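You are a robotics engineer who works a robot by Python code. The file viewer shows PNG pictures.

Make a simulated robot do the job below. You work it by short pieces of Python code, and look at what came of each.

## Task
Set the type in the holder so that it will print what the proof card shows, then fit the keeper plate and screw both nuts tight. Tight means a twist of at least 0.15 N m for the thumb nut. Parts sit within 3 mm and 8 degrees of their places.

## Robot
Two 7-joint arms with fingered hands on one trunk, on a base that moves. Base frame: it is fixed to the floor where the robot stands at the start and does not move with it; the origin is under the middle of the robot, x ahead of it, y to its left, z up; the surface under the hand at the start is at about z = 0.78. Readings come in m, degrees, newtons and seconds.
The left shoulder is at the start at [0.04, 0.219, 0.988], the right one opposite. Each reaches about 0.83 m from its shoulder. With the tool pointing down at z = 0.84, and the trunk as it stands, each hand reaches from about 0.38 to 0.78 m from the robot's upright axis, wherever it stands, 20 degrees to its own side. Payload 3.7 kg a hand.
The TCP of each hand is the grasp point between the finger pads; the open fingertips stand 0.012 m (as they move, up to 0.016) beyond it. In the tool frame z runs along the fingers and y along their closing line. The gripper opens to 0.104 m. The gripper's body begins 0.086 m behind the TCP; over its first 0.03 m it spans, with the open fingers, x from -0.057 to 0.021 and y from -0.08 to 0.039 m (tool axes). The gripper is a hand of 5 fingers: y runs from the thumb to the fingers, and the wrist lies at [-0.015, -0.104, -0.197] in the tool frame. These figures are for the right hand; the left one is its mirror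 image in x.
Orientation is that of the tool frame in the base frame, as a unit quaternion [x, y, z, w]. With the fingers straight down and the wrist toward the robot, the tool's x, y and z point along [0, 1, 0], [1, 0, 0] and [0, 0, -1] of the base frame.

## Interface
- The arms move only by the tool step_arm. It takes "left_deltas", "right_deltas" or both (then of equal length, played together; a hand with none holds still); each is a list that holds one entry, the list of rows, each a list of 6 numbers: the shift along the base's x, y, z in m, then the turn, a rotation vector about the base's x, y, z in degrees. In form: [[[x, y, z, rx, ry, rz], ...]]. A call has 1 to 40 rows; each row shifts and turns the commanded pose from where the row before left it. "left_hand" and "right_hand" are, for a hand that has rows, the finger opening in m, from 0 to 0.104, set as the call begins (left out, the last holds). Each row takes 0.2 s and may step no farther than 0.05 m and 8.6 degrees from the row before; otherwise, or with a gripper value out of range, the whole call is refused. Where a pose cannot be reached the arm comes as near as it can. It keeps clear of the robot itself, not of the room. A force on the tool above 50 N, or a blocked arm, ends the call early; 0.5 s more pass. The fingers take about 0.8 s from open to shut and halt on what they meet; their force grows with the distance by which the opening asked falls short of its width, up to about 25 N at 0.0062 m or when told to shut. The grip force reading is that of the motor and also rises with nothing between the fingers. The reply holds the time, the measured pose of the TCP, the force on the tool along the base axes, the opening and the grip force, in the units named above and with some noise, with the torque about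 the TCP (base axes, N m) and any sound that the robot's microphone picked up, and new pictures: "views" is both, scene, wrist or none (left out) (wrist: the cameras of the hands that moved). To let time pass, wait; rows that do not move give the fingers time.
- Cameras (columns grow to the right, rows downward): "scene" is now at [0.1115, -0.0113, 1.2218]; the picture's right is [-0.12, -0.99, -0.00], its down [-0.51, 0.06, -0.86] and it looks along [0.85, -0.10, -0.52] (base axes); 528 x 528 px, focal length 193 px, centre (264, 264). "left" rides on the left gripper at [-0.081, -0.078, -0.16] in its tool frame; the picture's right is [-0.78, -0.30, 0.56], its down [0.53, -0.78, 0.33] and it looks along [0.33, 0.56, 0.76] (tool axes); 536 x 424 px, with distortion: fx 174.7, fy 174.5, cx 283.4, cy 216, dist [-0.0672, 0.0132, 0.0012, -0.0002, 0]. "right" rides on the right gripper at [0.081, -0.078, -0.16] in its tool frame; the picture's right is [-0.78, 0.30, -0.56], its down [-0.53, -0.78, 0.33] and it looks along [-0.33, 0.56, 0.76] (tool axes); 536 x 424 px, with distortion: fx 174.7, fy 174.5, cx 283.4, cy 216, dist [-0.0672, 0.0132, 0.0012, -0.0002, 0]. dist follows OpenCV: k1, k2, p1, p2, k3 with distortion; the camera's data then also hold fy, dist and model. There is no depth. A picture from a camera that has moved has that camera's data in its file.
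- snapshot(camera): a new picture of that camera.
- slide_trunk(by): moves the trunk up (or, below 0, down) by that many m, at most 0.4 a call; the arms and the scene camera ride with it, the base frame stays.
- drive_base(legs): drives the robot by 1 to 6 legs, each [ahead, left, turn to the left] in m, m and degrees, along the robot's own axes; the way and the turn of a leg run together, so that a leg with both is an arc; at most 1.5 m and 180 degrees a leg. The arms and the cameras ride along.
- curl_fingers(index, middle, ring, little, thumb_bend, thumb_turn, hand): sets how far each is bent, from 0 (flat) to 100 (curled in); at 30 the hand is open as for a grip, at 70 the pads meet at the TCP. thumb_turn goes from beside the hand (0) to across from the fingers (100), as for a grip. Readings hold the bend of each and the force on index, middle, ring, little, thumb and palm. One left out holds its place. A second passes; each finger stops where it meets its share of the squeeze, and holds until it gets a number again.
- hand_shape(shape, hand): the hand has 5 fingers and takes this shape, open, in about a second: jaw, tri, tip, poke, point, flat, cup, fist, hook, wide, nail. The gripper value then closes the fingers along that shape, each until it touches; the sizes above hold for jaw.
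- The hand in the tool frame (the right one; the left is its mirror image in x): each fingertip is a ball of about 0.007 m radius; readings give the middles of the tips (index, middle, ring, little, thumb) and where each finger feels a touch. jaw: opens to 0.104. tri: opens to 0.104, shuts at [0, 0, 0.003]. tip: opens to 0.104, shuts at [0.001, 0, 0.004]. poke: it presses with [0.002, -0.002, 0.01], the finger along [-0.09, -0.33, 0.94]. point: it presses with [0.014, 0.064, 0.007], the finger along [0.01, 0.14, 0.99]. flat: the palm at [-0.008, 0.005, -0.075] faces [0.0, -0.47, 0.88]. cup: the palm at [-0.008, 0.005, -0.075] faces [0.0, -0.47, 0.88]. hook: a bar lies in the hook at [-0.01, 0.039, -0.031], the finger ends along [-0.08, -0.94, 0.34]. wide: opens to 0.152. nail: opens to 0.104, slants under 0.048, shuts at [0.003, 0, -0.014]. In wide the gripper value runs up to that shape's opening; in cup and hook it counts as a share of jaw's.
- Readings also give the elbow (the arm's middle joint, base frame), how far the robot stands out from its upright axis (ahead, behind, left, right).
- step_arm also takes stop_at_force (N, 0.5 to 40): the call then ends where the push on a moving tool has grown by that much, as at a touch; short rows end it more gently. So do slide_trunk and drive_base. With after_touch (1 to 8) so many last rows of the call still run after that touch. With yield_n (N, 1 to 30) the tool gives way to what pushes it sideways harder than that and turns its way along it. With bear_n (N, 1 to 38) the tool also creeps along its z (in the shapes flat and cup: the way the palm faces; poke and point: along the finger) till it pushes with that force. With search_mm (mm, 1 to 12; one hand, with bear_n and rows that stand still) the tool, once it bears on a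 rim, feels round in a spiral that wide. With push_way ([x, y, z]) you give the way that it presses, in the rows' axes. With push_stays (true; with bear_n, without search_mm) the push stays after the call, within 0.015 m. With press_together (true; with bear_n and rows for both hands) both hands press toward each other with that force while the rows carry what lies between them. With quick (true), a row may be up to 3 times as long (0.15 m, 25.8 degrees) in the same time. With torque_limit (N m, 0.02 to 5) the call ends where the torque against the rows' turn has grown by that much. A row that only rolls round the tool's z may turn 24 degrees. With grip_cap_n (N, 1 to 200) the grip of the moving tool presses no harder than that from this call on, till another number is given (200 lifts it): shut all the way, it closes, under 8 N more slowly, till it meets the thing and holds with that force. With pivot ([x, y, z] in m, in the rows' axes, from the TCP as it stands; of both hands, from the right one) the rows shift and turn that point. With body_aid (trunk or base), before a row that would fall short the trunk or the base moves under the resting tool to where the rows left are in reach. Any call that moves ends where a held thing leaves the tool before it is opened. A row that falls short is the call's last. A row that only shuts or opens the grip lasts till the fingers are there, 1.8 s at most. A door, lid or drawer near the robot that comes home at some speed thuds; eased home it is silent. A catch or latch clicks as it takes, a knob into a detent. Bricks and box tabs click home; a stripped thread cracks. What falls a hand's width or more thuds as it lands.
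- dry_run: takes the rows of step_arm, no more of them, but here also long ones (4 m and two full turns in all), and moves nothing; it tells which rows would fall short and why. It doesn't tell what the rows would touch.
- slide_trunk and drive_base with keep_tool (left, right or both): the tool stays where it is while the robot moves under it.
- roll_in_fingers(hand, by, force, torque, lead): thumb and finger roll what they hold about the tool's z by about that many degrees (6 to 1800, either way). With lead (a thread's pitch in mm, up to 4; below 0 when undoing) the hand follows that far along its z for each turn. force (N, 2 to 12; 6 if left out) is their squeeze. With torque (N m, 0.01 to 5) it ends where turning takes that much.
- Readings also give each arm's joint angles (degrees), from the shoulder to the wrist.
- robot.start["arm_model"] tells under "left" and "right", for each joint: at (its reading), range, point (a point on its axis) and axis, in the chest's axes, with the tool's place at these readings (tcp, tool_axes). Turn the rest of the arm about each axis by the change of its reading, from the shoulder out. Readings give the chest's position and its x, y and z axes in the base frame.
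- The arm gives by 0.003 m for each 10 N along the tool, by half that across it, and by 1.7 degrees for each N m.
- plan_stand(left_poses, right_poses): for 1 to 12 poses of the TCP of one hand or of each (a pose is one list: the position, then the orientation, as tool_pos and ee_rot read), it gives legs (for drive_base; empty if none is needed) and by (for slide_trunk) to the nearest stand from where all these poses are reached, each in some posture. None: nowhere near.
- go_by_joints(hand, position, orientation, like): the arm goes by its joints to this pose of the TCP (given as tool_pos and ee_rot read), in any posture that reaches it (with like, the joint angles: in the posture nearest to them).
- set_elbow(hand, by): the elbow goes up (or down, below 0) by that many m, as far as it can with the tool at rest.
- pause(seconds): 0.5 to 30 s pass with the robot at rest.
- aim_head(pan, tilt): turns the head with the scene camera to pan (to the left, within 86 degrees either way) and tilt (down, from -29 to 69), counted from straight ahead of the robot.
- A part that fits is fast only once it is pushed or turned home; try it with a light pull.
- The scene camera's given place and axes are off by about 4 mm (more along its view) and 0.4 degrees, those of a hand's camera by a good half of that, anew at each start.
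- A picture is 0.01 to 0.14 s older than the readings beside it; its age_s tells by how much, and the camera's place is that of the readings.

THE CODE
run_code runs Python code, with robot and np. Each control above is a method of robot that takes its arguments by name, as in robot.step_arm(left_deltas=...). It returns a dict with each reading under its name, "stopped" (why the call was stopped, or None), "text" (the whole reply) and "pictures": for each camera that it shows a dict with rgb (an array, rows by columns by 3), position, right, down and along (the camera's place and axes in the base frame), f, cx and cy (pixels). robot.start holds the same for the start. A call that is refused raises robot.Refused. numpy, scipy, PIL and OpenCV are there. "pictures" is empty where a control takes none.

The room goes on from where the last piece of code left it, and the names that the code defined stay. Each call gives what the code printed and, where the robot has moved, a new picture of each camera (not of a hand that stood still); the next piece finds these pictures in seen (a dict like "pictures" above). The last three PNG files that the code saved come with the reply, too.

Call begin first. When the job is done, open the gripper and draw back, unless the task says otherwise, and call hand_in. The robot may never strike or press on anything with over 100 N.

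Request:
begin()

```text
The code runs in /workdir/runs/start0.
t: 0.0
left_tool_pos: [0.432, 0.177, 1.0581]
left_ee_rot: [0.707, 0.707, -0.001, 0.0]
left_contact_force: [0.6, -0.5, 0.5]
left_torque: [0.02, 0.02, 0.0]
left_gripper_width: 0.1034
left_grasp_force: 0.1
left_shape: jaw
left_bend: [30.0, 30.0, 30.0, 30.0, 30.0, 97.0]
left_finger forces: [0.0, 0.0, 0.1, 0.0, 0.0, 0.0]
left_fingertips: [[-0.0061, 0.0581, 0.0032], [0.0115, 0.0585, 0.004], [0.028, 0.0596, 0.0007], [0.0428, 0.0573, -0.0191], [0.0, -0.0589, 0.002]]
left_joint angles: [-12.0, 144.6, 42.9, 107.7, 117.9, -63.7, 51.9]
left_elbow: [0.1127, 0.3935, 1.2426]
right_tool_pos: [0.5202, -0.2843, 1.0073]
right_ee_rot: [0.707, 0.707, 0.001, -0.001]
right_contact_force: [-0.1, 0.1, 0.9]
right_torque: [-0.04, 0.03, 0.04]
right_gripper_width: 0.1034
right_grasp_force: 0.1
right_shape: jaw
right_bend: [30.0, 30.0, 30.0, 30.0, 30.0, 97.0]
right_finger forces: [0.0, 0.0, 0.0, 0.1, 0.0, 0.1]
right_fingertips: [[0.0061, 0.0581, 0.0033], [-0.0112, 0.0601, 0.0036], [-0.0289, 0.0598, 0.0003], [-0.0434, 0.0568, -0.0184], [0.0005, -0.0593, 0.0019]]
right_joint angles: [105.3, 54.2, -69.4, 95.3, -102.2, 93.8, -141.5]
right_elbow: [0.2313, -0.4663, 1.048]
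trunk travel left (down, up): [-0.225, 0.246]
robot x, y, heading: [0.0004, 0.0, 0.2]
stands out: [0.596, 0.428, 0.469, 0.54]
chest position: [0.0004, -0.0009, 0.9882]
chest axes: [[1.0, 0.0, -0.0008], [0.0, 1.0, 0.0005], [0.0008, -0.0005, 1.0]]
head pan, tilt: [-6.7, 31.0]
at 0 s; pictures: scene, right, left
```

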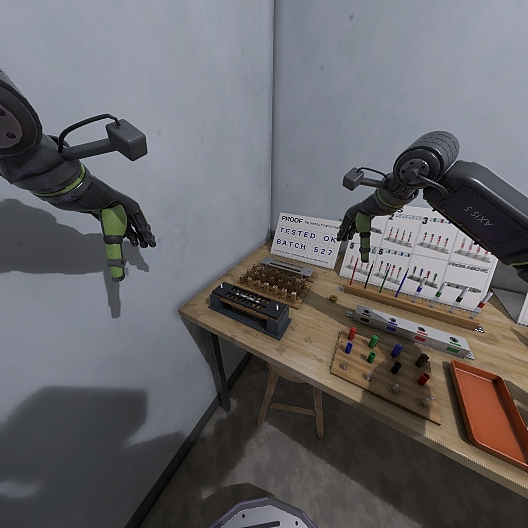

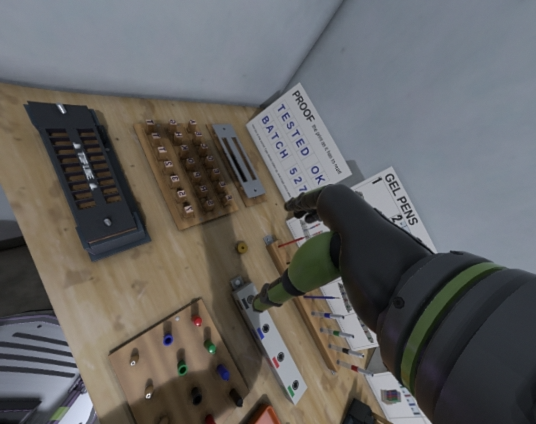

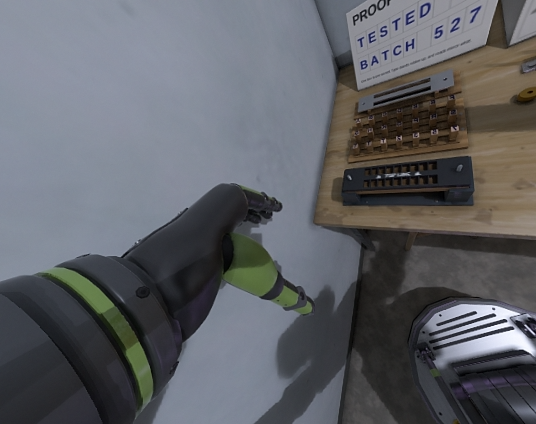

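```python
import numpy as np, cv2, json
from PIL import Image
print(robot.start.keys())
for k,v in robot.start.items():
    if k not in('pictures','text'): print(k, v)
for k,p in robot.start['pictures'].items():
    print(k,{a:b for a,b in p.items() if a!='rgb'})
def crop(p,box,s,name):
    im=p['rgb'] if isinstance(p,dict) else p
    x0,y0,x1,y1=box
    c=cv2.resize(np.ascontiguousarray(im[y0:y1,x0:x1]),None,fx=s,fy=s,interpolation=cv2.INTER_CUBIC)
    Image.fromarray(c).save(name)
P=robot.start['pictures']
crop(P['scene'],(170,190,400,380),5,'a.png')
crop(P['right'],(0,70,370,320),3,'b.png')
crop(P['left'],(320,0,536,230),5,'c.png')
```

```text
dict_keys(['stopped', 'text', 't', 'left_tool_pos', 'left_ee_rot', 'left_contact_force', 'left_torque', 'left_gripper_width', 'left_grasp_force', 'left_shape', 'left_bend', 'left_finger forces', 'left_fingertips', 'left_joint angles', 'left_elbow', 'right_tool_pos', 'right_ee_rot', 'right_contact_force', 'right_torque', 'right_gripper_width', 'right_grasp_force', 'right_shape', 'right_bend', 'right_finger forces', 'right_fingertips', 'right_joint angles', 'right_elbow', 'trunk travel left (down, up)', 'robot x, y, heading', 'stands out', 'chest position', 'chest axes', 'head pan, tilt', 'pictures', 'arm_model'])
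stopped None
t 0.0
left_tool_pos [0.432, 0.177, 1.0581]
left_ee_rot [0.707, 0.707, -0.001, 0.0]
left_contact_force [0.6, -0.5, 0.5]
left_torque [0.02, 0.02, 0.0]
left_gripper_width 0.1034
left_grasp_force 0.1
left_shape jaw
left_bend [30.0, 30.0, 30.0, 30.0, 30.0, 97.0]
left_finger forces [0.0, 0.0, 0.1, 0.0, 0.0, 0.0]
left_fingertips [[-0.0061, 0.0581, 0.0032], [0.0115, 0.0585, 0.004], [0.028, 0.0596, 0.0007], [0.0428, 0.0573, -0.0191], [0.0, -0.0589, 0.002]]
left_joint angles [-12.0, 144.6, 42.9, 107.7, 117.9, -63.7, 51.9]
left_elbow [0.1127, 0.3935, 1.2426]
right_tool_pos [0.5202, -0.2843, 1.0073]
right_ee_rot [0.707, 0.707, 0.001, -0.001]
right_contact_force [-0.1, 0.1, 0.9]
right_torque [-0.04, 0.03, 0.04]
right_gripper_width 0.1034
right_grasp_force 0.1
right_shape jaw
right_bend [30.0, 30.0, 30.0, 30.0, 30.0, 97.0]
right_finger forces [0.0, 0.0, 0.0, 0.1, 0.0, 0.1]
right_fingertips [[0.0061, 0.0581, 0.0033], [-0.0112, 0.0601, 0.0036], [-0.0289, 0.0598, 0.0003], [-0.0434, 0.0568, -0.0184], [0.0005, -0.0593, 0.0019]]
right_joint angles [105.3, 54.2, -69.4, 95.3, -102.2, 93.8, -141.5]
right_elbow [0.2313, -0.4663, 1.048]
trunk travel left (down, up) [-0.225, 0.246]
robot x, y, heading [0.0004, 0.0, 0.2]
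stands out [0.596, 0.428, 0.469, 0.54]
chest position [0.0004, -0.0009, 0.9882]
chest axes [[1.0, 0.0, -0.0008], [0.0, 1.0, 0.0005], [0.0008, -0.0005, 1.0]]
head pan, tilt [-6.7, 31.0]
arm_model {'left': {'at': [-12.05, 144.6, 42.92, 107.7, 117.86, -63.69, 51.9], 'range': [[-66.0, 170.0], [-23.0, 147.0], [-147.0, 147.0], [2.0, 144.0], [-164.0, 164.0], [-115.0, 115.0], [-172.0, 172.0]], 'point': [[0.0392, 0.1511, 0.0005], [0.0392, 0.2197, 0.0005], [0.0553, 0.2748, 0.0764], [0.1089, 0.3924, 0.258], [0.1834, 0.334, 0.2728], [0.3245, 0.1937, 0.2689], [0.3577, 0.1936, 0.225]], 'axis': [[0.0, -1.0, 0.0005], [0.9782, -0.0001, -0.2079], [-0.1694, -0.5796, -0.7971], [0.578, 0.5966, -0.5567], [-0.7089, 0.705, 0.0195], [-0.6274, -0.6178, -0.474], [-0.6029, 0.0002, 0.7978]], 'slides': [False, False, False, False, False, False, False], 'tcp': [0.4293, 0.1786, 0.0718], 'tool_axes': [[-0.0006, 1.0, -0.0008], [1.0, 0.0006, 0.0014], [0.0014, -0.0008, -1.0]]}, 'right': {'at': [105.31, 54.24, -69.36, 95.33, -102.15, 93.84, -141.52], 'range': [[-66.0, 170.0], [-23.0, 147.0], [-147.0, 147.0], [2.0, 144.0], [-164.0, 164.0], [-115.0, 115.0], [-172.0, 172.0]], 'point': [[0.0392, -0.1501, 0.0007], [0.0392, -0.2186, 0.0007], [0.0928, -0.2958, 0.0155], [0.2307, -0.465, 0.0608], [0.2978, -0.4221, 0.114], [0.4141, -0.2986, 0.2183], [0.4472, -0.2986, 0.1744]], 'axis': [[0.0, -1.0, 0.0005], [0.2649, -0.0005, -0.9643], [0.5635, -0.8114, 0.1552], [-0.5237, -0.2056, 0.8267], [0.5838, 0.6201, 0.524], [-0.4963, 0.7834, -0.3742], [0.602, -0.0001, -0.7985]], 'slides': [False, False, False, False, False, False, False], 'tcp': [0.5186, -0.2836, 0.0211], 'tool_axes': [[0.0008, 1.0, 0.0005], [1.0, -0.0008, 0.0002], [0.0002, 0.0005, -1.0]]}}
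scene {'position': array([ 0.1115, -0.0113,  1.2218]), 'right': array([-1.175e-01, -9.931e-01, -4.000e-04]), 'down': array([-0.5125,  0.061 , -0.8565]), 'along': array([ 0.8506, -0.1004, -0.5161]), 'f': 192.8, 'cx': 264.0, 'cy': 264.0, 'age_s': 0.038}
right {'position': array([ 0.4423, -0.2022,  1.1676]), 'right': array([ 0.2975, -0.7784,  0.5528]), 'down': array([-0.7775, -0.5335, -0.3329]), 'along': array([ 0.554 , -0.3309, -0.764 ]), 'f': 174.7, 'cx': 283.4, 'cy': 216.0, 'fy': 174.5, 'dist': array([-0.0672,  0.0132,  0.0012, -0.0002,  0.    ]), 'model': 'radial', 'age_s': 0.048}
left {'position': array([0.3523, 0.0975, 1.217 ]), 'right': array([-0.2956, -0.7771, -0.5555]), 'down': array([-0.7776,  0.5336, -0.3327]), 'along': array([ 0.555 ,  0.3336, -0.7621]), 'f': 174.7, 'cx': 283.4, 'cy': 216.0, 'fy': 174.5, 'dist': array([-0.0672,  0.0132,  0.0012, -0.0002,  0.    ]), 'model': 'radial', 'age_s': 0.041}
at 0 s; pictures: a.png, b.png, c.png
```

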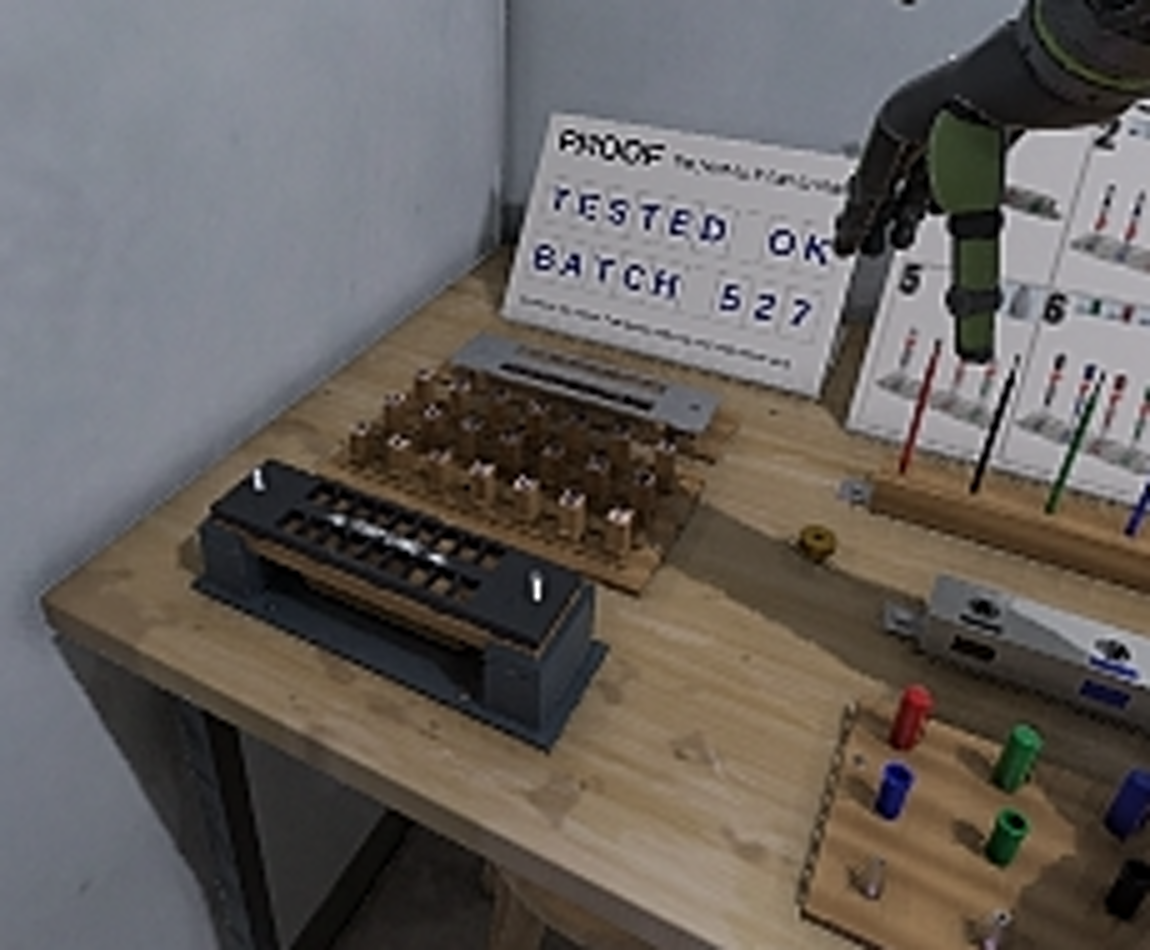

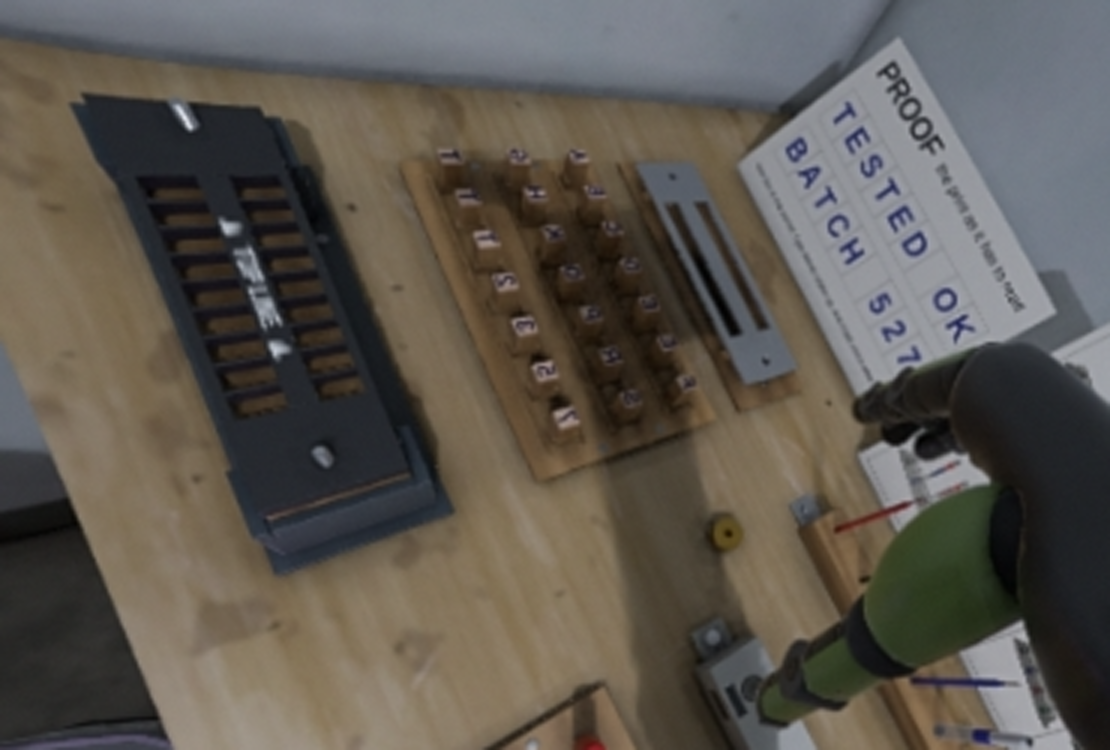

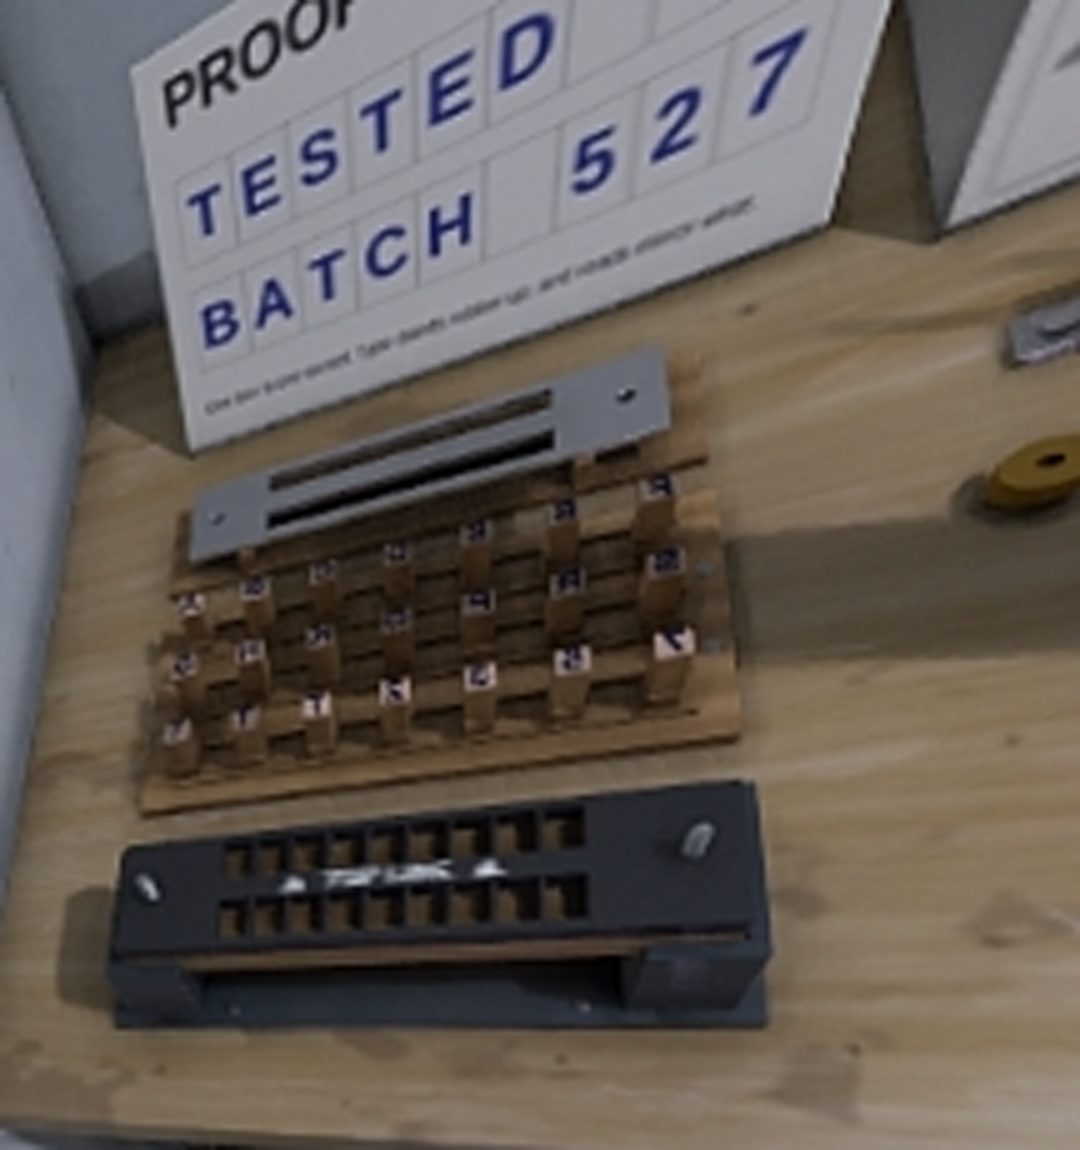

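```python
from scipy.spatial.transform import Rotation as Rot
import time
np.set_printoptions(precision=4,suppress=True,linewidth=150)
def Kof(p):
    return np.array([[p['f'],0,p['cx']],[0,p.get('fy',p['f']),p['cy']],[0,0,1.]])
def Rof(p):
    R=np.stack([p['right'],p['down'],p['along']],1)
    u,s,vt=np.linalg.svd(R); return u@vt
def ray(p,uv):
    uv=np.array(uv,float).reshape(-1,1,2)
    d=np.array(p.get('dist',np.zeros(5)),float)
    n=cv2.undistortPointsIter(uv,Kof(p),d,None,None,(cv2.TERM_CRITERIA_COUNT|cv2.TERM_CRITERIA_EPS,50,1e-9)).reshape(-1,2)
    v=np.c_[n,np.ones(len(n))]@Rof(p).T
    return v/np.linalg.norm(v,axis=1,keepdims=True)
def onz(p,uv,z):
    v=ray(p,uv); o=np.array(p['position'])
    return o+v*((z-o[2])/v[:,2])[:,None]
def proj(p,X):
    X=np.array(X,float).reshape(-1,3)
    c=(X-np.array(p['position']))@Rof(p)
    x=c[:,0]/c[:,2];y=c[:,1]/c[:,2]
    k1,k2,p1,p2,k3=p.get('dist',np.zeros(5))
    r2=x*x+y*y; g=1+k1*r2+k2*r2*r2+k3*r2**3
    xd=x*g+2*p1*x*y+p2*(r2+2*x*x); yd=y*g+p1*(r2+2*y*y)+2*p2*x*y
    return np.c_[xd*p['f']+p['cx'],yd*p.get('fy',p['f'])+p['cy']]
def tri(obs):
    A=np.zeros((3,3));b=np.zeros(3)
    for p,uv in obs:
        v=ray(p,uv)[0];M=np.eye(3)-np.outer(v,v);A+=M;b+=M@np.array(p['position'])
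    X=np.linalg.solve(A,b)
    return X,[float(np.linalg.norm(proj(p,X)[0]-np.array(uv))) for p,uv in obs]
S,Rr,L=P['scene'],P['right'],P['left']
def f(o,s,u,v): return (o[0]+(u+.5)/s-.5,o[1]+(v+.5)/s-.5)
so,ro,lo=(170,190),(0,70),(320,0)
print('studL',tri([(S,f(so,5,258,470)),(Rr,f(ro,3,176,102)),(L,f(lo,5,142,878))]))
print('studR',tri([(S,f(so,5,537,574)),(Rr,f(ro,3,317,452)),(L,f(lo,5,703,830))]))
print('nut',tri([(S,f(so,5,818,538)),(Rr,f(ro,3,727,534)),(L,f(lo,5,1050,460))]))
print('keeperR',tri([(S,f(so,5,695,407)),(Rr,f(ro,3,766,362)),(L,f(lo,5,626,396))]))
print('keeperL',tri([(Rr,f(ro,3,673,177)),(L,f(lo,5,218,518))]))
print('type FR',tri([(S,f(so,5,620,517)),(Rr,f(ro,3,566,417)),(L,f(lo,5,673,641))]))
print('type FL',tri([(S,f(so,5,361,431)),(Rr,f(ro,3,450,157)),(L,f(lo,5,177,731))]))
print('type BR',tri([(S,f(so,5,666,449)),(Rr,f(ro,3,686,383)),(L,f(lo,5,658,487))]))
print('table corner',onz(S,[(179,311),(266,241),(528,478),(400,409)],0.78))
print('wall floor',onz(S,[(122,527),(215,402)],0.0))
print('card',onz(S,[f(so,5,502,318),f(so,5,818,395)],0.78))
```

```text
studL (array([0.6017, 0.0639, 0.8634]), [0.06686846870475259, 0.1092852686672938, 0.05706332465104082])
studR (array([ 0.4879, -0.0912,  0.8644]), [0.4507888819559566, 1.2791800614933515, 1.344558458681126])
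nut (array([ 0.5719, -0.2965,  0.7986]), [0.2629602000277751, 0.9842594089509976, 1.6822531488708121])
keeperR (array([ 0.7164, -0.2577,  0.8105]), [0.009060196139976327, 0.34540616643387145, 0.3464980892761158])
keeperL (array([ 0.8296, -0.1043,  0.8094]), [0.034960858173606696, 0.03062875801433201])
type FR (array([ 0.5781, -0.1623,  0.8246]), [0.3392827245582037, 0.7464120010589118, 0.8662565066192021])
type FL (array([0.6969, 0.0008, 0.8232]), [0.2537648276437889, 0.35554872843362134, 0.28136214727592895])
type BR (array([ 0.6468, -0.2126,  0.8254]), [0.41480751738577326, 0.5751837680996855, 0.8049517963166966])
table corner [[ 0.5855  0.2034  0.78  ]
 [ 1.0833 -0.1372  0.78  ]
 [ 0.1479 -0.4306  0.78  ]
 [ 0.257  -0.2987  0.78  ]]
wall floor [[0.2842 0.5068 0.    ]
 [0.6673 0.2004 0.    ]]
card [[ 0.9379 -0.1385  0.78  ]
 [ 0.7669 -0.3862  0.78  ]]
at 0 s; pictures: none, as the robot has not moved
```

```python
views=[]
for pan,tilt in [(-45,35),(-20,65),(45,45)]:
    r=robot.aim_head(pan=pan,tilt=tilt); views.append(r['pictures']['scene'])
for i,v in enumerate(views): crop(v,(0,0,528,528),2,'abc'[i]+'.png')
r=robot.aim_head(pan=-12,tilt=35)
print(r['text'])
```

```text
t: 6.2
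left_tool_pos: [0.4318, 0.1765, 1.0582]
left_ee_rot: [0.707, 0.707, -0.001, -0.001]
left_contact_force: [0.3, -0.1, 0.0]
left_torque: [-0.01, -0.01, -0.04]
left_gripper_width: 0.1034
left_grasp_force: 0.1
left_shape: jaw
left_bend: [30.0, 30.0, 30.0, 30.0, 30.0, 97.0]
left_finger forces: [0.1, 0.1, 0.0, 0.0, 0.0, 0.0]
left_fingertips: [[-0.0061, 0.0581, 0.0032], [0.0115, 0.0585, 0.004], [0.028, 0.0596, 0.0007], [0.0428, 0.0573, -0.0191], [0.0, -0.0589, 0.002]]
left_joint angles: [-12.1, 144.7, 43.0, 107.6, 117.9, -63.8, 51.9]
left_elbow: [0.1085, 0.3895, 1.2466]
right_tool_pos: [0.5201, -0.2848, 1.0071]
right_ee_rot: [0.707, 0.707, 0.001, -0.001]
right_contact_force: [0.1, 0.5, -0.7]
right_torque: [0.01, 0.01, 0.0]
right_gripper_width: 0.1034
right_grasp_force: 0.0
right_shape: jaw
right_bend: [30.0, 30.0, 30.0, 30.0, 30.0, 97.0]
right_finger forces: [0.0, 0.0, 0.0, 0.0, 0.0, 0.1]
right_fingertips: [[0.0061, 0.0581, 0.0033], [-0.0112, 0.0601, 0.0036], [-0.0289, 0.0598, 0.0003], [-0.0434, 0.0568, -0.0184], [0.0005, -0.0593, 0.0019]]
right_joint angles: [105.3, 54.3, -69.3, 95.3, -102.1, 93.8, -141.6]
right_elbow: [0.2288, -0.4657, 1.0511]
trunk travel left (down, up): [-0.225, 0.246]
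robot x, y, heading: [0.0004, 0.0, 0.2]
stands out: [0.596, 0.428, 0.468, 0.54]
chest position: [0.0004, -0.0009, 0.9882]
chest axes: [[1.0, 0.0, -0.0008], [0.0, 1.0, 0.0005], [0.0008, -0.0005, 1.0]]
head pan, tilt: [-12.1, 35.1]
at 6 s; pictures: scene, a.png, b.png, c.png
```

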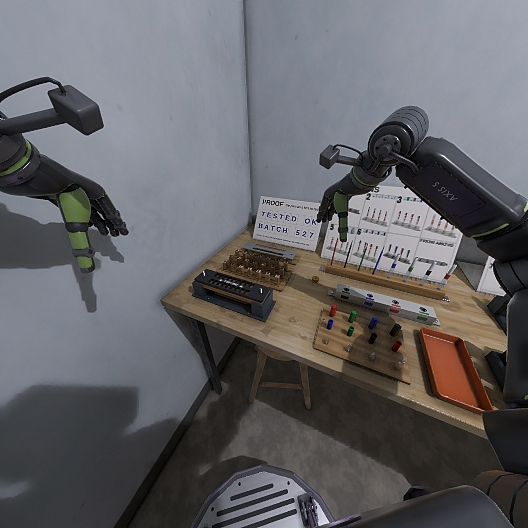

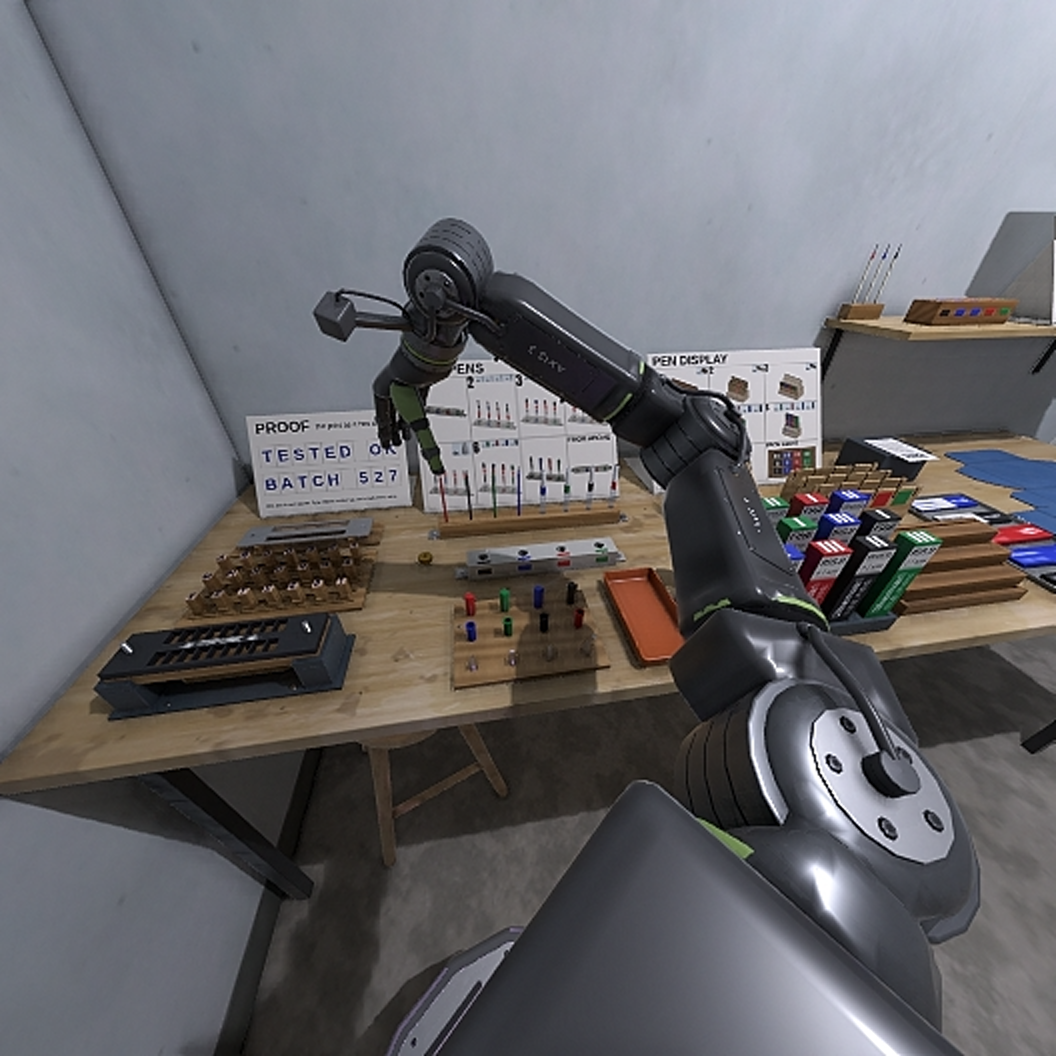

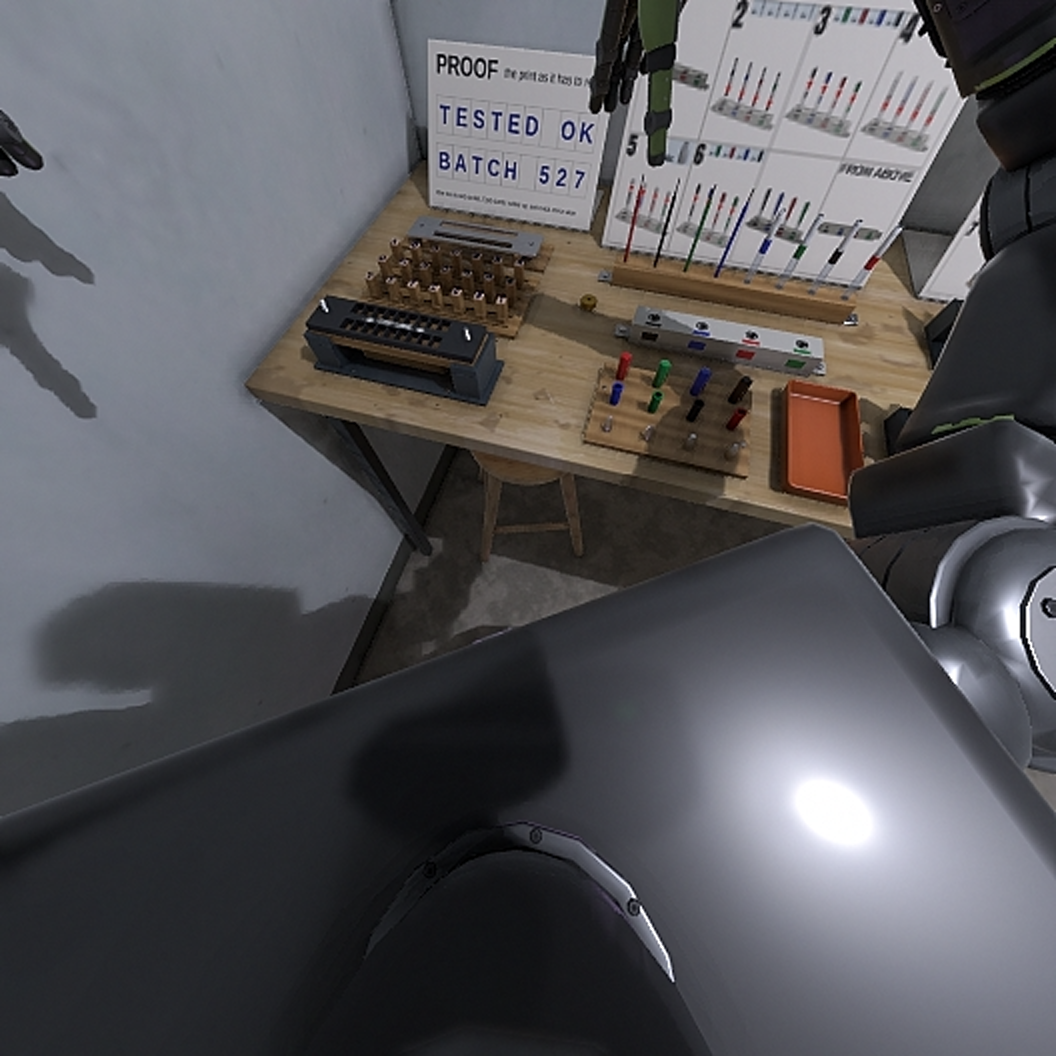

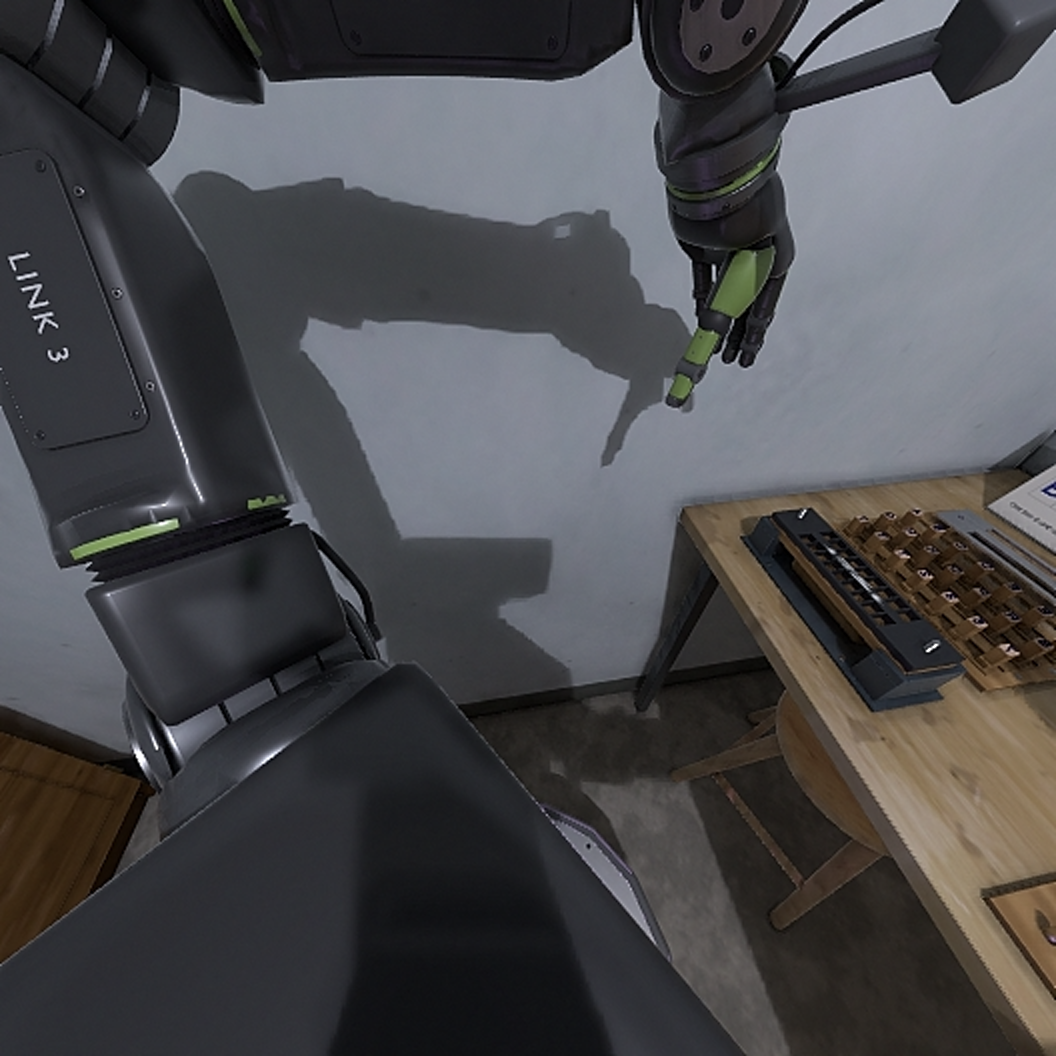

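```python
H0=-36.3
def Rz(d): return Rot.from_euler('z',d,degrees=True).as_matrix()
def Rx(d): return Rot.from_euler('x',d,degrees=True).as_matrix()
def Ry(d): return Rot.from_euler('y',d,degrees=True).as_matrix()
TB=Rz(H0)
def W(a,l=None,z=None):
    v=np.array(a,float) if l is None else np.array([a,l,z],float)
    return v@TB.T
def T(X): return np.array(X,float)@TB
R0=np.array([[0,1,0],[1,0,0],[0,0,-1.]])
def ori(yaw=0,pitch=0,roll=0):
    # yaw rel. table; pitch>0: fingers point ahead; roll>0: fingers point to the left
    return TB@Rz(yaw)@Rx(roll)@Ry(-pitch)@R0
def quat(R): return Rot.from_matrix(R).as_quat().tolist()
last=r
def pose(h='right',rr=None):
    rr=rr or last
    return np.array(rr[h+'_tool_pos']),Rot.from_quat(rr[h+'_ee_rot']).as_matrix()
AM=robot.start['arm_model']
def fk(h,q):
    m=AM[h];R=np.eye(3);t=np.zeros(3);pts=[]
    for i in range(7):
        ax=np.array(m['axis'][i]);ax=ax/np.linalg.norm(ax);p=np.array(m['point'][i])
        pts.append(R@p+t)
        Ri=Rot.from_rotvec(ax*np.radians(q[i]-m['at'][i])).as_matrix()
        t=R@(p-Ri@p)+t;R=R@Ri
    return R@np.array(m['tcp'])+t,R@np.array(m['tool_axes']).T,np.array(pts)
from scipy.optimize import least_squares
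def ik(h,p,R,q0,chest=(0,0,0.988),head=0):
    m=AM[h];rg=np.array(m['range']);C=Rz(head)
    pl=C.T@(p-np.array(chest));Rl=C.T@R
    mid=rg.mean(1);half=(rg[:,1]-rg[:,0])/2
    def res(q):
        a,b,_=fk(h,q)
        return np.r_[(a-pl)*100,Rot.from_matrix(b@Rl.T).as_rotvec()*30,0.05*((q-mid)/half)**3]
    s=least_squares(res,np.clip(q0,rg[:,0]+1,rg[:,1]-1),bounds=(rg[:,0],rg[:,1]))
    a,b,pts=fk(h,s.x)
    return s.x,np.linalg.norm(a-pl),pts@C.T+np.array(chest)
q0=np.array(last['right_joint angles'])
for ch in [0.988,1.1,0.9]:
  print('chest',ch)
  for nm,p in [('sockL',W(.447,.40,.88)),('sockR',W(.447,.22,.88)),('typeBL',W(.65,.413,.82)),('typeFR',W(.56,.21,.82)),('keeper',W(.73,.31,.81)),('nut',W(.636,.1,.79))]:
    q,e,pts=ik('right',p,ori(),q0,chest=(0,0,ch))
    print(nm,q.round(0),round(e,4),'elbow',T(pts[3]).round(3))
```

```text
chest 0.988
sockL [ 107.  -13. -104.   47. -102.   91.  -86.] 0.0 elbow [0.345 0.092 1.075]
sockR [ 123.   19. -112.  103.  -96.   89.  -65.] 0.0 elbow [ 0.423 -0.068  1.147]
typeBL [  92.  -15.  -88.    8. -124.   68. -116.] 0.0413 elbow [0.344 0.107 0.999]
typeFR [ 107.   28. -110.   91. -111.   84.  -79.] 0.0 elbow [ 0.463 -0.094  1.069]
keeper [  91.   -4.  -86.    8. -123.   64. -126.] 0.0234 elbow [0.39  0.067 0.996]
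nut [  99.   48. -103.   95. -122.   80.  -92.] 0.0 elbow [ 0.474 -0.201  1.02 ]
chest 1.1
sockL [  95.  -12. -105.   51. -113.   87.  -79.] 0.0 elbow [0.358 0.095 1.121]
sockR [ 108.   18. -116.  105. -110.   86.  -55.] 0.0 elbow [ 0.447 -0.046  1.188]
typeBL [  82.  -15.  -89.    8. -129.   60. -110.] 0.0465 elbow [0.343 0.104 1.057]
typeFR [  93.   27. -110.   89. -124.   79.  -73.] 0.0 elbow [ 0.471 -0.083  1.11 ]
keeper [  81.   -4.  -82.    8. -132.   56. -120.] 0.0294 elbow [0.388 0.064 1.052]
nut [  84.   46. -103.   91. -133.   72.  -85.] 0.0 elbow [ 0.475 -0.19   1.074]
chest 0.9
sockL [ 115.  -17. -102.   34.  -98.   96.  -97.] 0.0 elbow [0.313 0.098 1.022]
sockR [ 132.   19. -110.   96.  -87.   93.  -75.] 0.0 elbow [ 0.398 -0.082  1.1  ]
typeBL [ 100.  -15.  -92.    8. -116.   73. -119.] 0.0465 elbow [0.341 0.104 0.953]
typeFR [ 118.   26. -109.   87. -102.   88.  -86.] 0.0 elbow [ 0.446 -0.098  1.031]
keeper [  99.   -4.  -82.    8. -124.   71. -130.] 0.0284 elbow [0.387 0.064 0.951]
nut [ 111.   47. -104.   93. -112.   85.  -98.] 0.0 elbow [ 0.465 -0.201  0.979]
at 6 s; pictures: none, as the robot has not moved
```

```python
tg=[('sockL',W(.447,.40,.88)),('sockR',W(.447,.22,.88)),('sockRup',W(.447,.22,.95)),('typeBL',W(.65,.413,.82)),('typeBLup',W(.65,.413,.93)),('typeFR',W(.56,.21,.82)),('keeper',W(.73,.31,.81)),('nut',W(.636,.1,.79))]
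for a0,l0,hd in [(0,0,15),(0.03,0.08,0),(0.0,0.12,0),(0.0,0.16,-10),(0.0,0.18,-20)]:
  print('stand',a0,l0,hd,'base',W(a0,l0,0))
  for nm,p in tg:
    q,e,pts=ik('right',p,ori(),q0,chest=W(a0,l0,0.988),head=hd)
    print('  ',nm,q.round(0),round(e,4),'elbow',T(pts[3]).round(3))
print(robot.plan_stand(right_poses=[list(p)+quat(ori()) for n,p in tg])['text'])
v=views[2]
print('wall floor',T(onz(v,[(470/2,716/2),(630/2,697/2),(760/2,668/2)],0.0)))
print('base edge',onz(S,[(243,499),(210,526),(300,508),(315,526)],0.25))
print('stool feet',T(onz(v,[(675/2,778/2),(778/2,925/2)],0.0)))
```

```text
stand 0 0 15 base [0. 0. 0.]
   sockL [ 114.    9. -113.   71.  -96.   92.  -72.] 0.0 elbow [0.404 0.1   1.111]
   sockR [ 127.   38. -117.  117.  -97.   96.  -58.] 0.0 elbow [ 0.47  -0.052  1.139]
   sockRup [ 135.   37. -115.  111.  -89.   99.  -65.] 0.0 elbow [ 0.452 -0.066  1.172]
   typeBL [  93.   -0.  -96.    8. -116.   74. -117.] 0.0022 elbow [0.377 0.154 1.003]
   typeBLup [ 103.   -0.  -97.    8. -113.   81. -122.] 0.0117 elbow [0.372 0.148 1.058]
   typeFR [ 110.   51. -110.  106. -115.   92.  -74.] 0.0 elbow [ 0.506 -0.092  1.055]
   keeper [  96.   27. -102.   39. -114.   72. -111.] 0.0 elbow [0.474 0.044 1.014]
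   nut [  93.   73.  -94.  109. -126.   87.  -92.] 0.0 elbow [ 0.497 -0.206  0.994]
stand 0.03 0.08 0 base [0.0715 0.0467 0.    ]
   sockL [ 118.    1. -110.   81.  -94.   90.  -69.] 0.0 elbow [0.413 0.105 1.131]
   sockR [ 128.   30. -113.  123.  -95.   91.  -57.] 0.0 elbow [ 0.459 -0.052  1.158]
   sockRup [ 136.   30. -109.  117.  -86.   95.  -66.] 0.0 elbow [ 0.438 -0.069  1.188]
   typeBL [  97.    1. -103.   38. -112.   78. -103.] 0.0 elbow [0.437 0.125 1.023]
   typeBLup [ 106.   -5. -100.   23. -107.   84. -116.] 0.0 elbow [0.406 0.146 1.071]
   typeFR [ 111.   41. -111.  111. -114.   88.  -73.] 0.0 elbow [ 0.497 -0.09   1.071]
   keeper [  97.   19. -103.   50. -113.   73. -108.] 0.0 elbow [0.488 0.036 1.022]
   nut [  96.   64.  -98.  112. -125.   84.  -93.] 0.0 elbow [ 0.48  -0.204  1.003]
stand 0.0 0.12 0 base [0.071  0.0967 0.    ]
   sockL [ 119.   10. -111.   89.  -95.   89.  -69.] 0.0 elbow [0.407 0.105 1.136]
   sockR [ 127.   41. -112.  126.  -99.   93.  -63.] 0.0 elbow [ 0.442 -0.065  1.134]
   sockRup [ 135.   40. -109.  120.  -90.   97.  -71.] 0.0 elbow [ 0.422 -0.077  1.165]
   typeBL [  98.    9. -103.   45. -112.   76. -103.] 0.0 elbow [0.433 0.127 1.028]
   typeBLup [ 107.    5. -102.   35. -106.   83. -114.] 0.0 elbow [0.411 0.142 1.079]
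   typeFR [ 108.   50. -107.  112. -117.   88.  -81.] 0.0 elbow [ 0.466 -0.096  1.05 ]
   keeper [  97.   25. -102.   50. -113.   71. -112.] 0.0 elbow [0.467 0.049 1.019]
   nut [  92.   70.  -92.  109. -126.   80. -102.] 0.0 elbow [ 0.436 -0.192  0.992]
stand 0.0 0.16 -10 base [0.0947 0.1289 0.    ]
   sockL [ 119.    5. -108.   89.  -96.   87.  -72.] 0.0 elbow [0.387 0.101 1.135]
   sockR [ 124.   36. -109.  125. -101.   90.  -69.] 0.0 elbow [ 0.409 -0.075  1.134]
   sockRup [ 133.   36. -106.  119.  -91.   93.  -77.] 0.0 elbow [ 0.388 -0.084  1.166]
   typeBL [  97.   -0. -101.   39. -111.   74. -109.] 0.0 elbow [0.405 0.14  1.023]
   typeBLup [ 106.   -6.  -98.   26. -105.   80. -121.] 0.0 elbow [0.38  0.162 1.072]
   typeFR [ 107.   43. -106.  109. -117.   83.  -86.] 0.0 elbow [ 0.433 -0.095  1.054]
   keeper [  95.   13. -101.   41. -111.   67. -119.] 0.0 elbow [0.436 0.071 1.015]
   nut [  94.   60.  -96.  103. -124.   75. -106.] 0.0 elbow [ 0.406 -0.18   0.999]
stand 0.0 0.18 -20 base [0.1066 0.1451 0.    ]
   sockL [ 117.   -3. -104.   84.  -98.   85.  -77.] 0.0 elbow [0.361 0.096 1.126]
   sockR [ 122.   29. -107.  120. -102.   85.  -74.] 0.0 elbow [ 0.374 -0.081  1.136]
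   sockRup [ 130.   29. -103.  114.  -92.   88.  -82.] 0.0 elbow [ 0.352 -0.088  1.168]
   typeBL [  93.  -23.  -96.    9. -110.   68. -127.] 0.0002 elbow [0.333 0.196 1.004]
   typeBLup [ 104.  -22.  -84.    8. -116.   76. -133.] 0.0099 elbow [0.326 0.193 1.059]
   typeFR [ 106.   32. -105.  102. -116.   79.  -90.] 0.0 elbow [ 0.401 -0.09   1.059]
   keeper [  92.  -11.  -93.    8. -109.   62. -140.] 0.0014 elbow [0.372 0.143 0.998]
   nut [  96.   47.  -99.   94. -121.   70. -110.] 0.0 elbow [ 0.38  -0.165  1.009]
legs: [[0.15, 0.0, 0.0], [0.0, 0.0, 15.0]]
by: 0.0
wall floor [[-0.0788  0.5276  0.    ]
 [ 0.4078  0.509   0.    ]
 [ 0.8534  0.5339  0.    ]]
base edge [[ 0.2602  0.0398  0.25  ]
 [ 0.2197  0.1395  0.25  ]
 [ 0.2209 -0.138   0.25  ]
 [ 0.1827 -0.1734  0.25  ]]
stool feet [[ 0.4552  0.2866  0.    ]
 [ 0.5618 -0.0063  0.    ]]
at 6 s; pictures: scene
```

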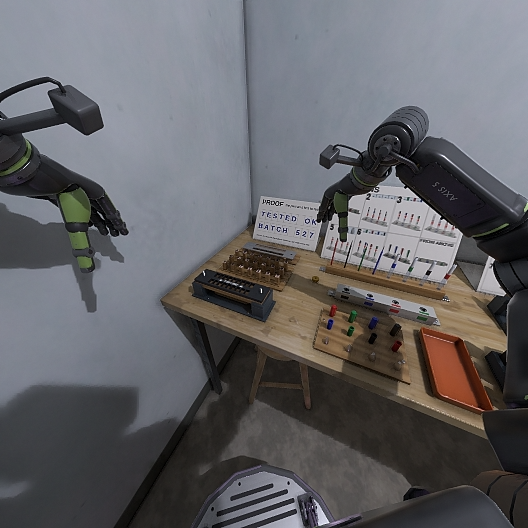

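```python
for i,(pan,tilt) in enumerate([(85,35),(-85,35)]):
    r=robot.aim_head(pan=pan,tilt=tilt); views.append(r['pictures']['scene']); crop(views[-1],(0,0,528,528),1.5,'ab'[i]+'.png')
last=robot.aim_head(pan=0,tilt=35)
qL=np.array([105.,54,69,95,102,-94,141]); qL=np.array(last['left_joint angles'])
for a0,l0,hd in [(0.0,-0.05,-36.3),(0.03,-0.1,-36.3),(0.05,-0.05,-25)]:
  print('stand',a0,l0,hd,'base',W(a0,l0,0))
  for nm,p in tg:
    q,e,pts=ik('left',p,ori(),qL,chest=W(a0,l0,0.988),head=hd)
    print('  ',nm,q.round(0),round(e,4),'elbow',T(pts[3]).round(3))
```

```text
stand 0.0 -0.05 -36.3 base [-0.0296 -0.0403  0.    ]
   sockL [  1. 100.   7. 106.  90. -60.  20.] 0.0 elbow [0.058 0.481 1.048]
   sockR [-28. 121.  35. 124.  81. -55.  62.] 0.0 elbow [0.136 0.436 1.133]
   sockRup [-24. 122.  42. 118.  93. -64.  53.] 0.0 elbow [0.125 0.432 1.145]
   typeBL [-66. 136.  39.  50. 130. -41.  -9.] 0.0 elbow [0.26  0.383 1.07 ]
   typeBLup [-62. 137.  53.  41. 121. -58.  -8.] 0.0 elbow [0.259 0.373 1.094]
   typeFR [-52. 135.  41. 101.  80. -43.  60.] 0.0 elbow [0.232 0.385 1.121]
   keeper [-66. 147.  35.  54. 126. -32.   8.] 0.0364 elbow [0.295 0.333 1.085]
   nut [-66. 147.  54.  89.  75. -44.  66.] 0.0321 elbow [0.295 0.329 1.09 ]
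stand 0.03 -0.1 -36.3 base [-0.035  -0.0984  0.    ]
   sockL [-10.  81.  35. 103.  81. -79.   8.] 0.0 elbow [0.079 0.435 0.95 ]
   sockR [-12. 110.  21. 127.  83. -58.  51.] 0.0 elbow [0.112 0.415 1.098]
   sockRup [ -9. 113.  30. 121.  94. -66.  44.] 0.0 elbow [0.108 0.408 1.116]
   typeBL [-65. 129.  40.  51. 130. -43. -15.] 0.0 elbow [0.264 0.359 1.064]
   typeBLup [-59. 132.  50.  42. 124. -59. -15.] 0.0 elbow [0.266 0.347 1.093]
   typeFR [-44. 127.  33. 106.  80. -40.  54.] 0.0 elbow [0.22  0.366 1.121]
   keeper [-66. 147.  27.  48. 145. -34.  -8.] 0.0153 elbow [0.324 0.285 1.083]
   nut [-64. 146.  49.  89.  77. -44.  64.] 0.0 elbow [0.318 0.285 1.095]
stand 0.05 -0.05 -25 base [ 0.0107 -0.0699  0.    ]
   sockL [-24. 112.  26. 108.  98. -49.  20.] 0.0 elbow [0.055 0.471 1.099]
   sockR [-38. 129.  46. 125.  82. -52.  63.] 0.0 elbow [0.137 0.432 1.149]
   sockRup [-33. 129.  53. 119.  95. -60.  54.] 0.0 elbow [0.122 0.428 1.162]
   typeBL [-66. 147.  38.  54. 136. -37.  -9.] 0.0 elbow [0.263 0.383 1.085]
   typeBLup [-64. 145.  60.  45. 119. -58.  -6.] 0.0 elbow [0.257 0.384 1.096]
   typeFR [-58. 143.  51. 102.  78. -44.  61.] 0.0 elbow [0.236 0.392 1.117]
   keeper [-66. 147.  48.  69. 106. -31.  22.] 0.0638 elbow [0.265 0.38  1.088]
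   nut [-66. 147.  59. 100.  69. -43.  69.] 0.0745 elbow [0.265 0.378 1.091]
at 13 s; pictures: scene, a.png, b.png
```

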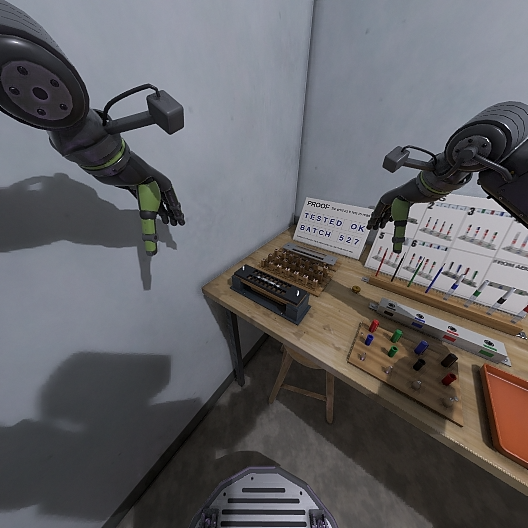

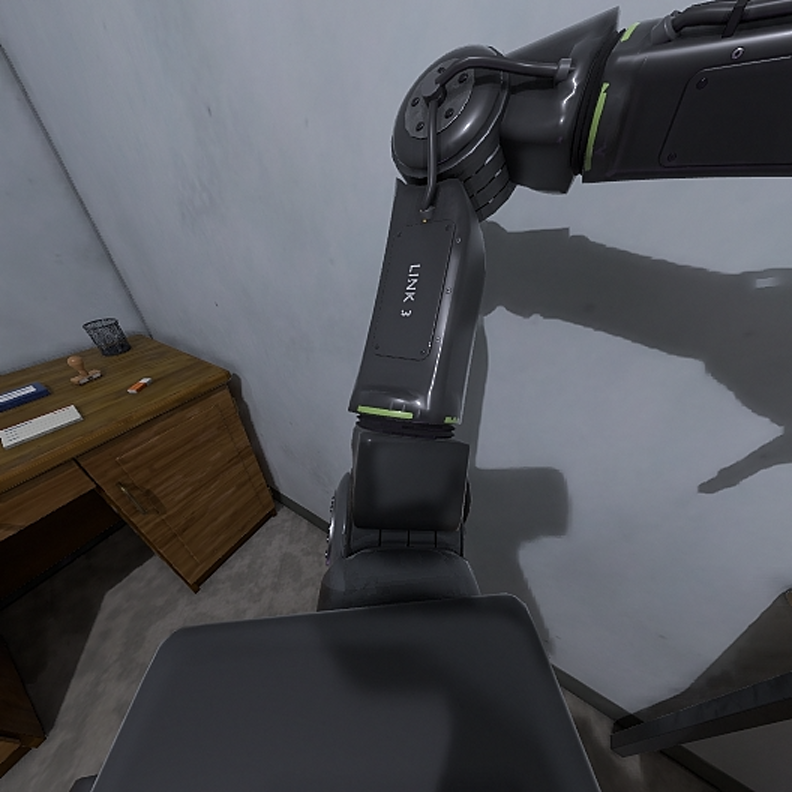

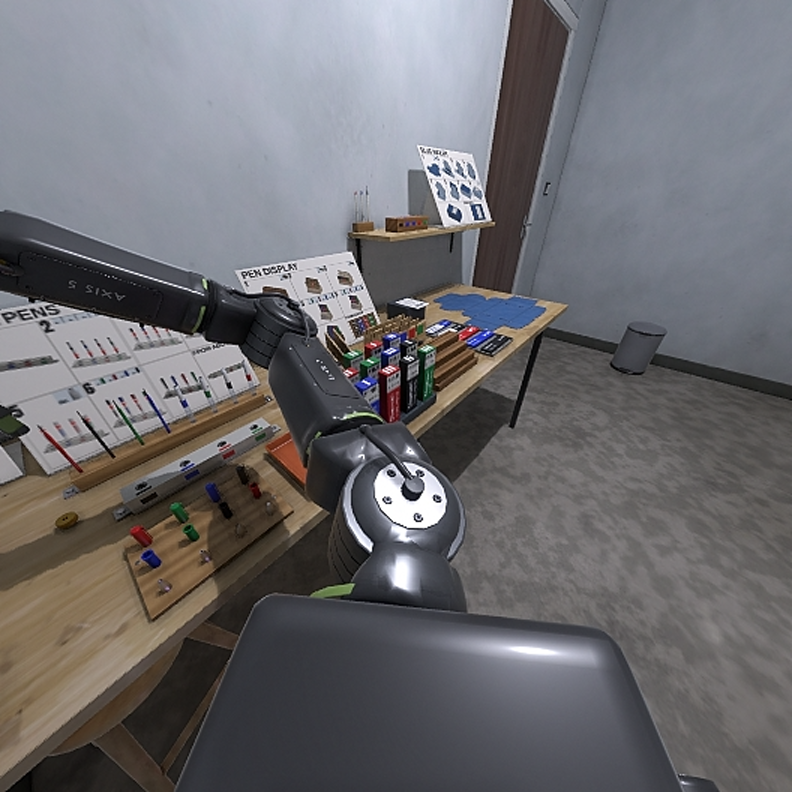

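```python
print('desk',T(onz(views[3],[(197/1.5,590/1.5),(275/1.5,512/1.5)],0.0)), 'wall',T(onz(views[3],[(290/1.5,505/1.5),(600/1.5,715/1.5)],0.0)))
rng=np.random.default_rng(0)
rg=np.array(AM['left']['range'])
ch=W(0.03,-0.08,0.988)
sol=[]
for i in range(25):
    q,e,pts=ik('left',W(.52,.31,.88),ori(),rng.uniform(rg[:,0],rg[:,1]),chest=ch,head=H0)
    if e<1e-3 and not any(np.abs(q-s).max()<15 for s in sol):
        sol.append(q);print(q.round(0),'elbow',T(pts[3]).round(3))
```

```text
desk [[-0.91    0.1034  0.    ]
 [-0.9224  0.4739  0.    ]] wall [[-0.8912  0.536   0.    ]
 [ 0.3878  0.5184  0.    ]]
[132. -15. 122. 105. -86. -59. -90.] elbow [0.308 0.075 1.188]
[ -23.  115.   23.  105.  -87.   49. -148.] elbow [0.141 0.424 1.11 ]
[  96.   77.  -80.  105. -102.   72. -150.] elbow [0.159 0.444 1.001]
[ 88.  77. -71. 105.  76. -74.  29.] elbow [0.161 0.444 0.991]
[-24. 114.  25. 105.  92. -50.  32.] elbow [0.142 0.427 1.105]
[134. -14. 125. 105.  92.  56.  90.] elbow [0.303 0.081 1.196]
at 13 s; pictures: none, as the robot has not moved
```

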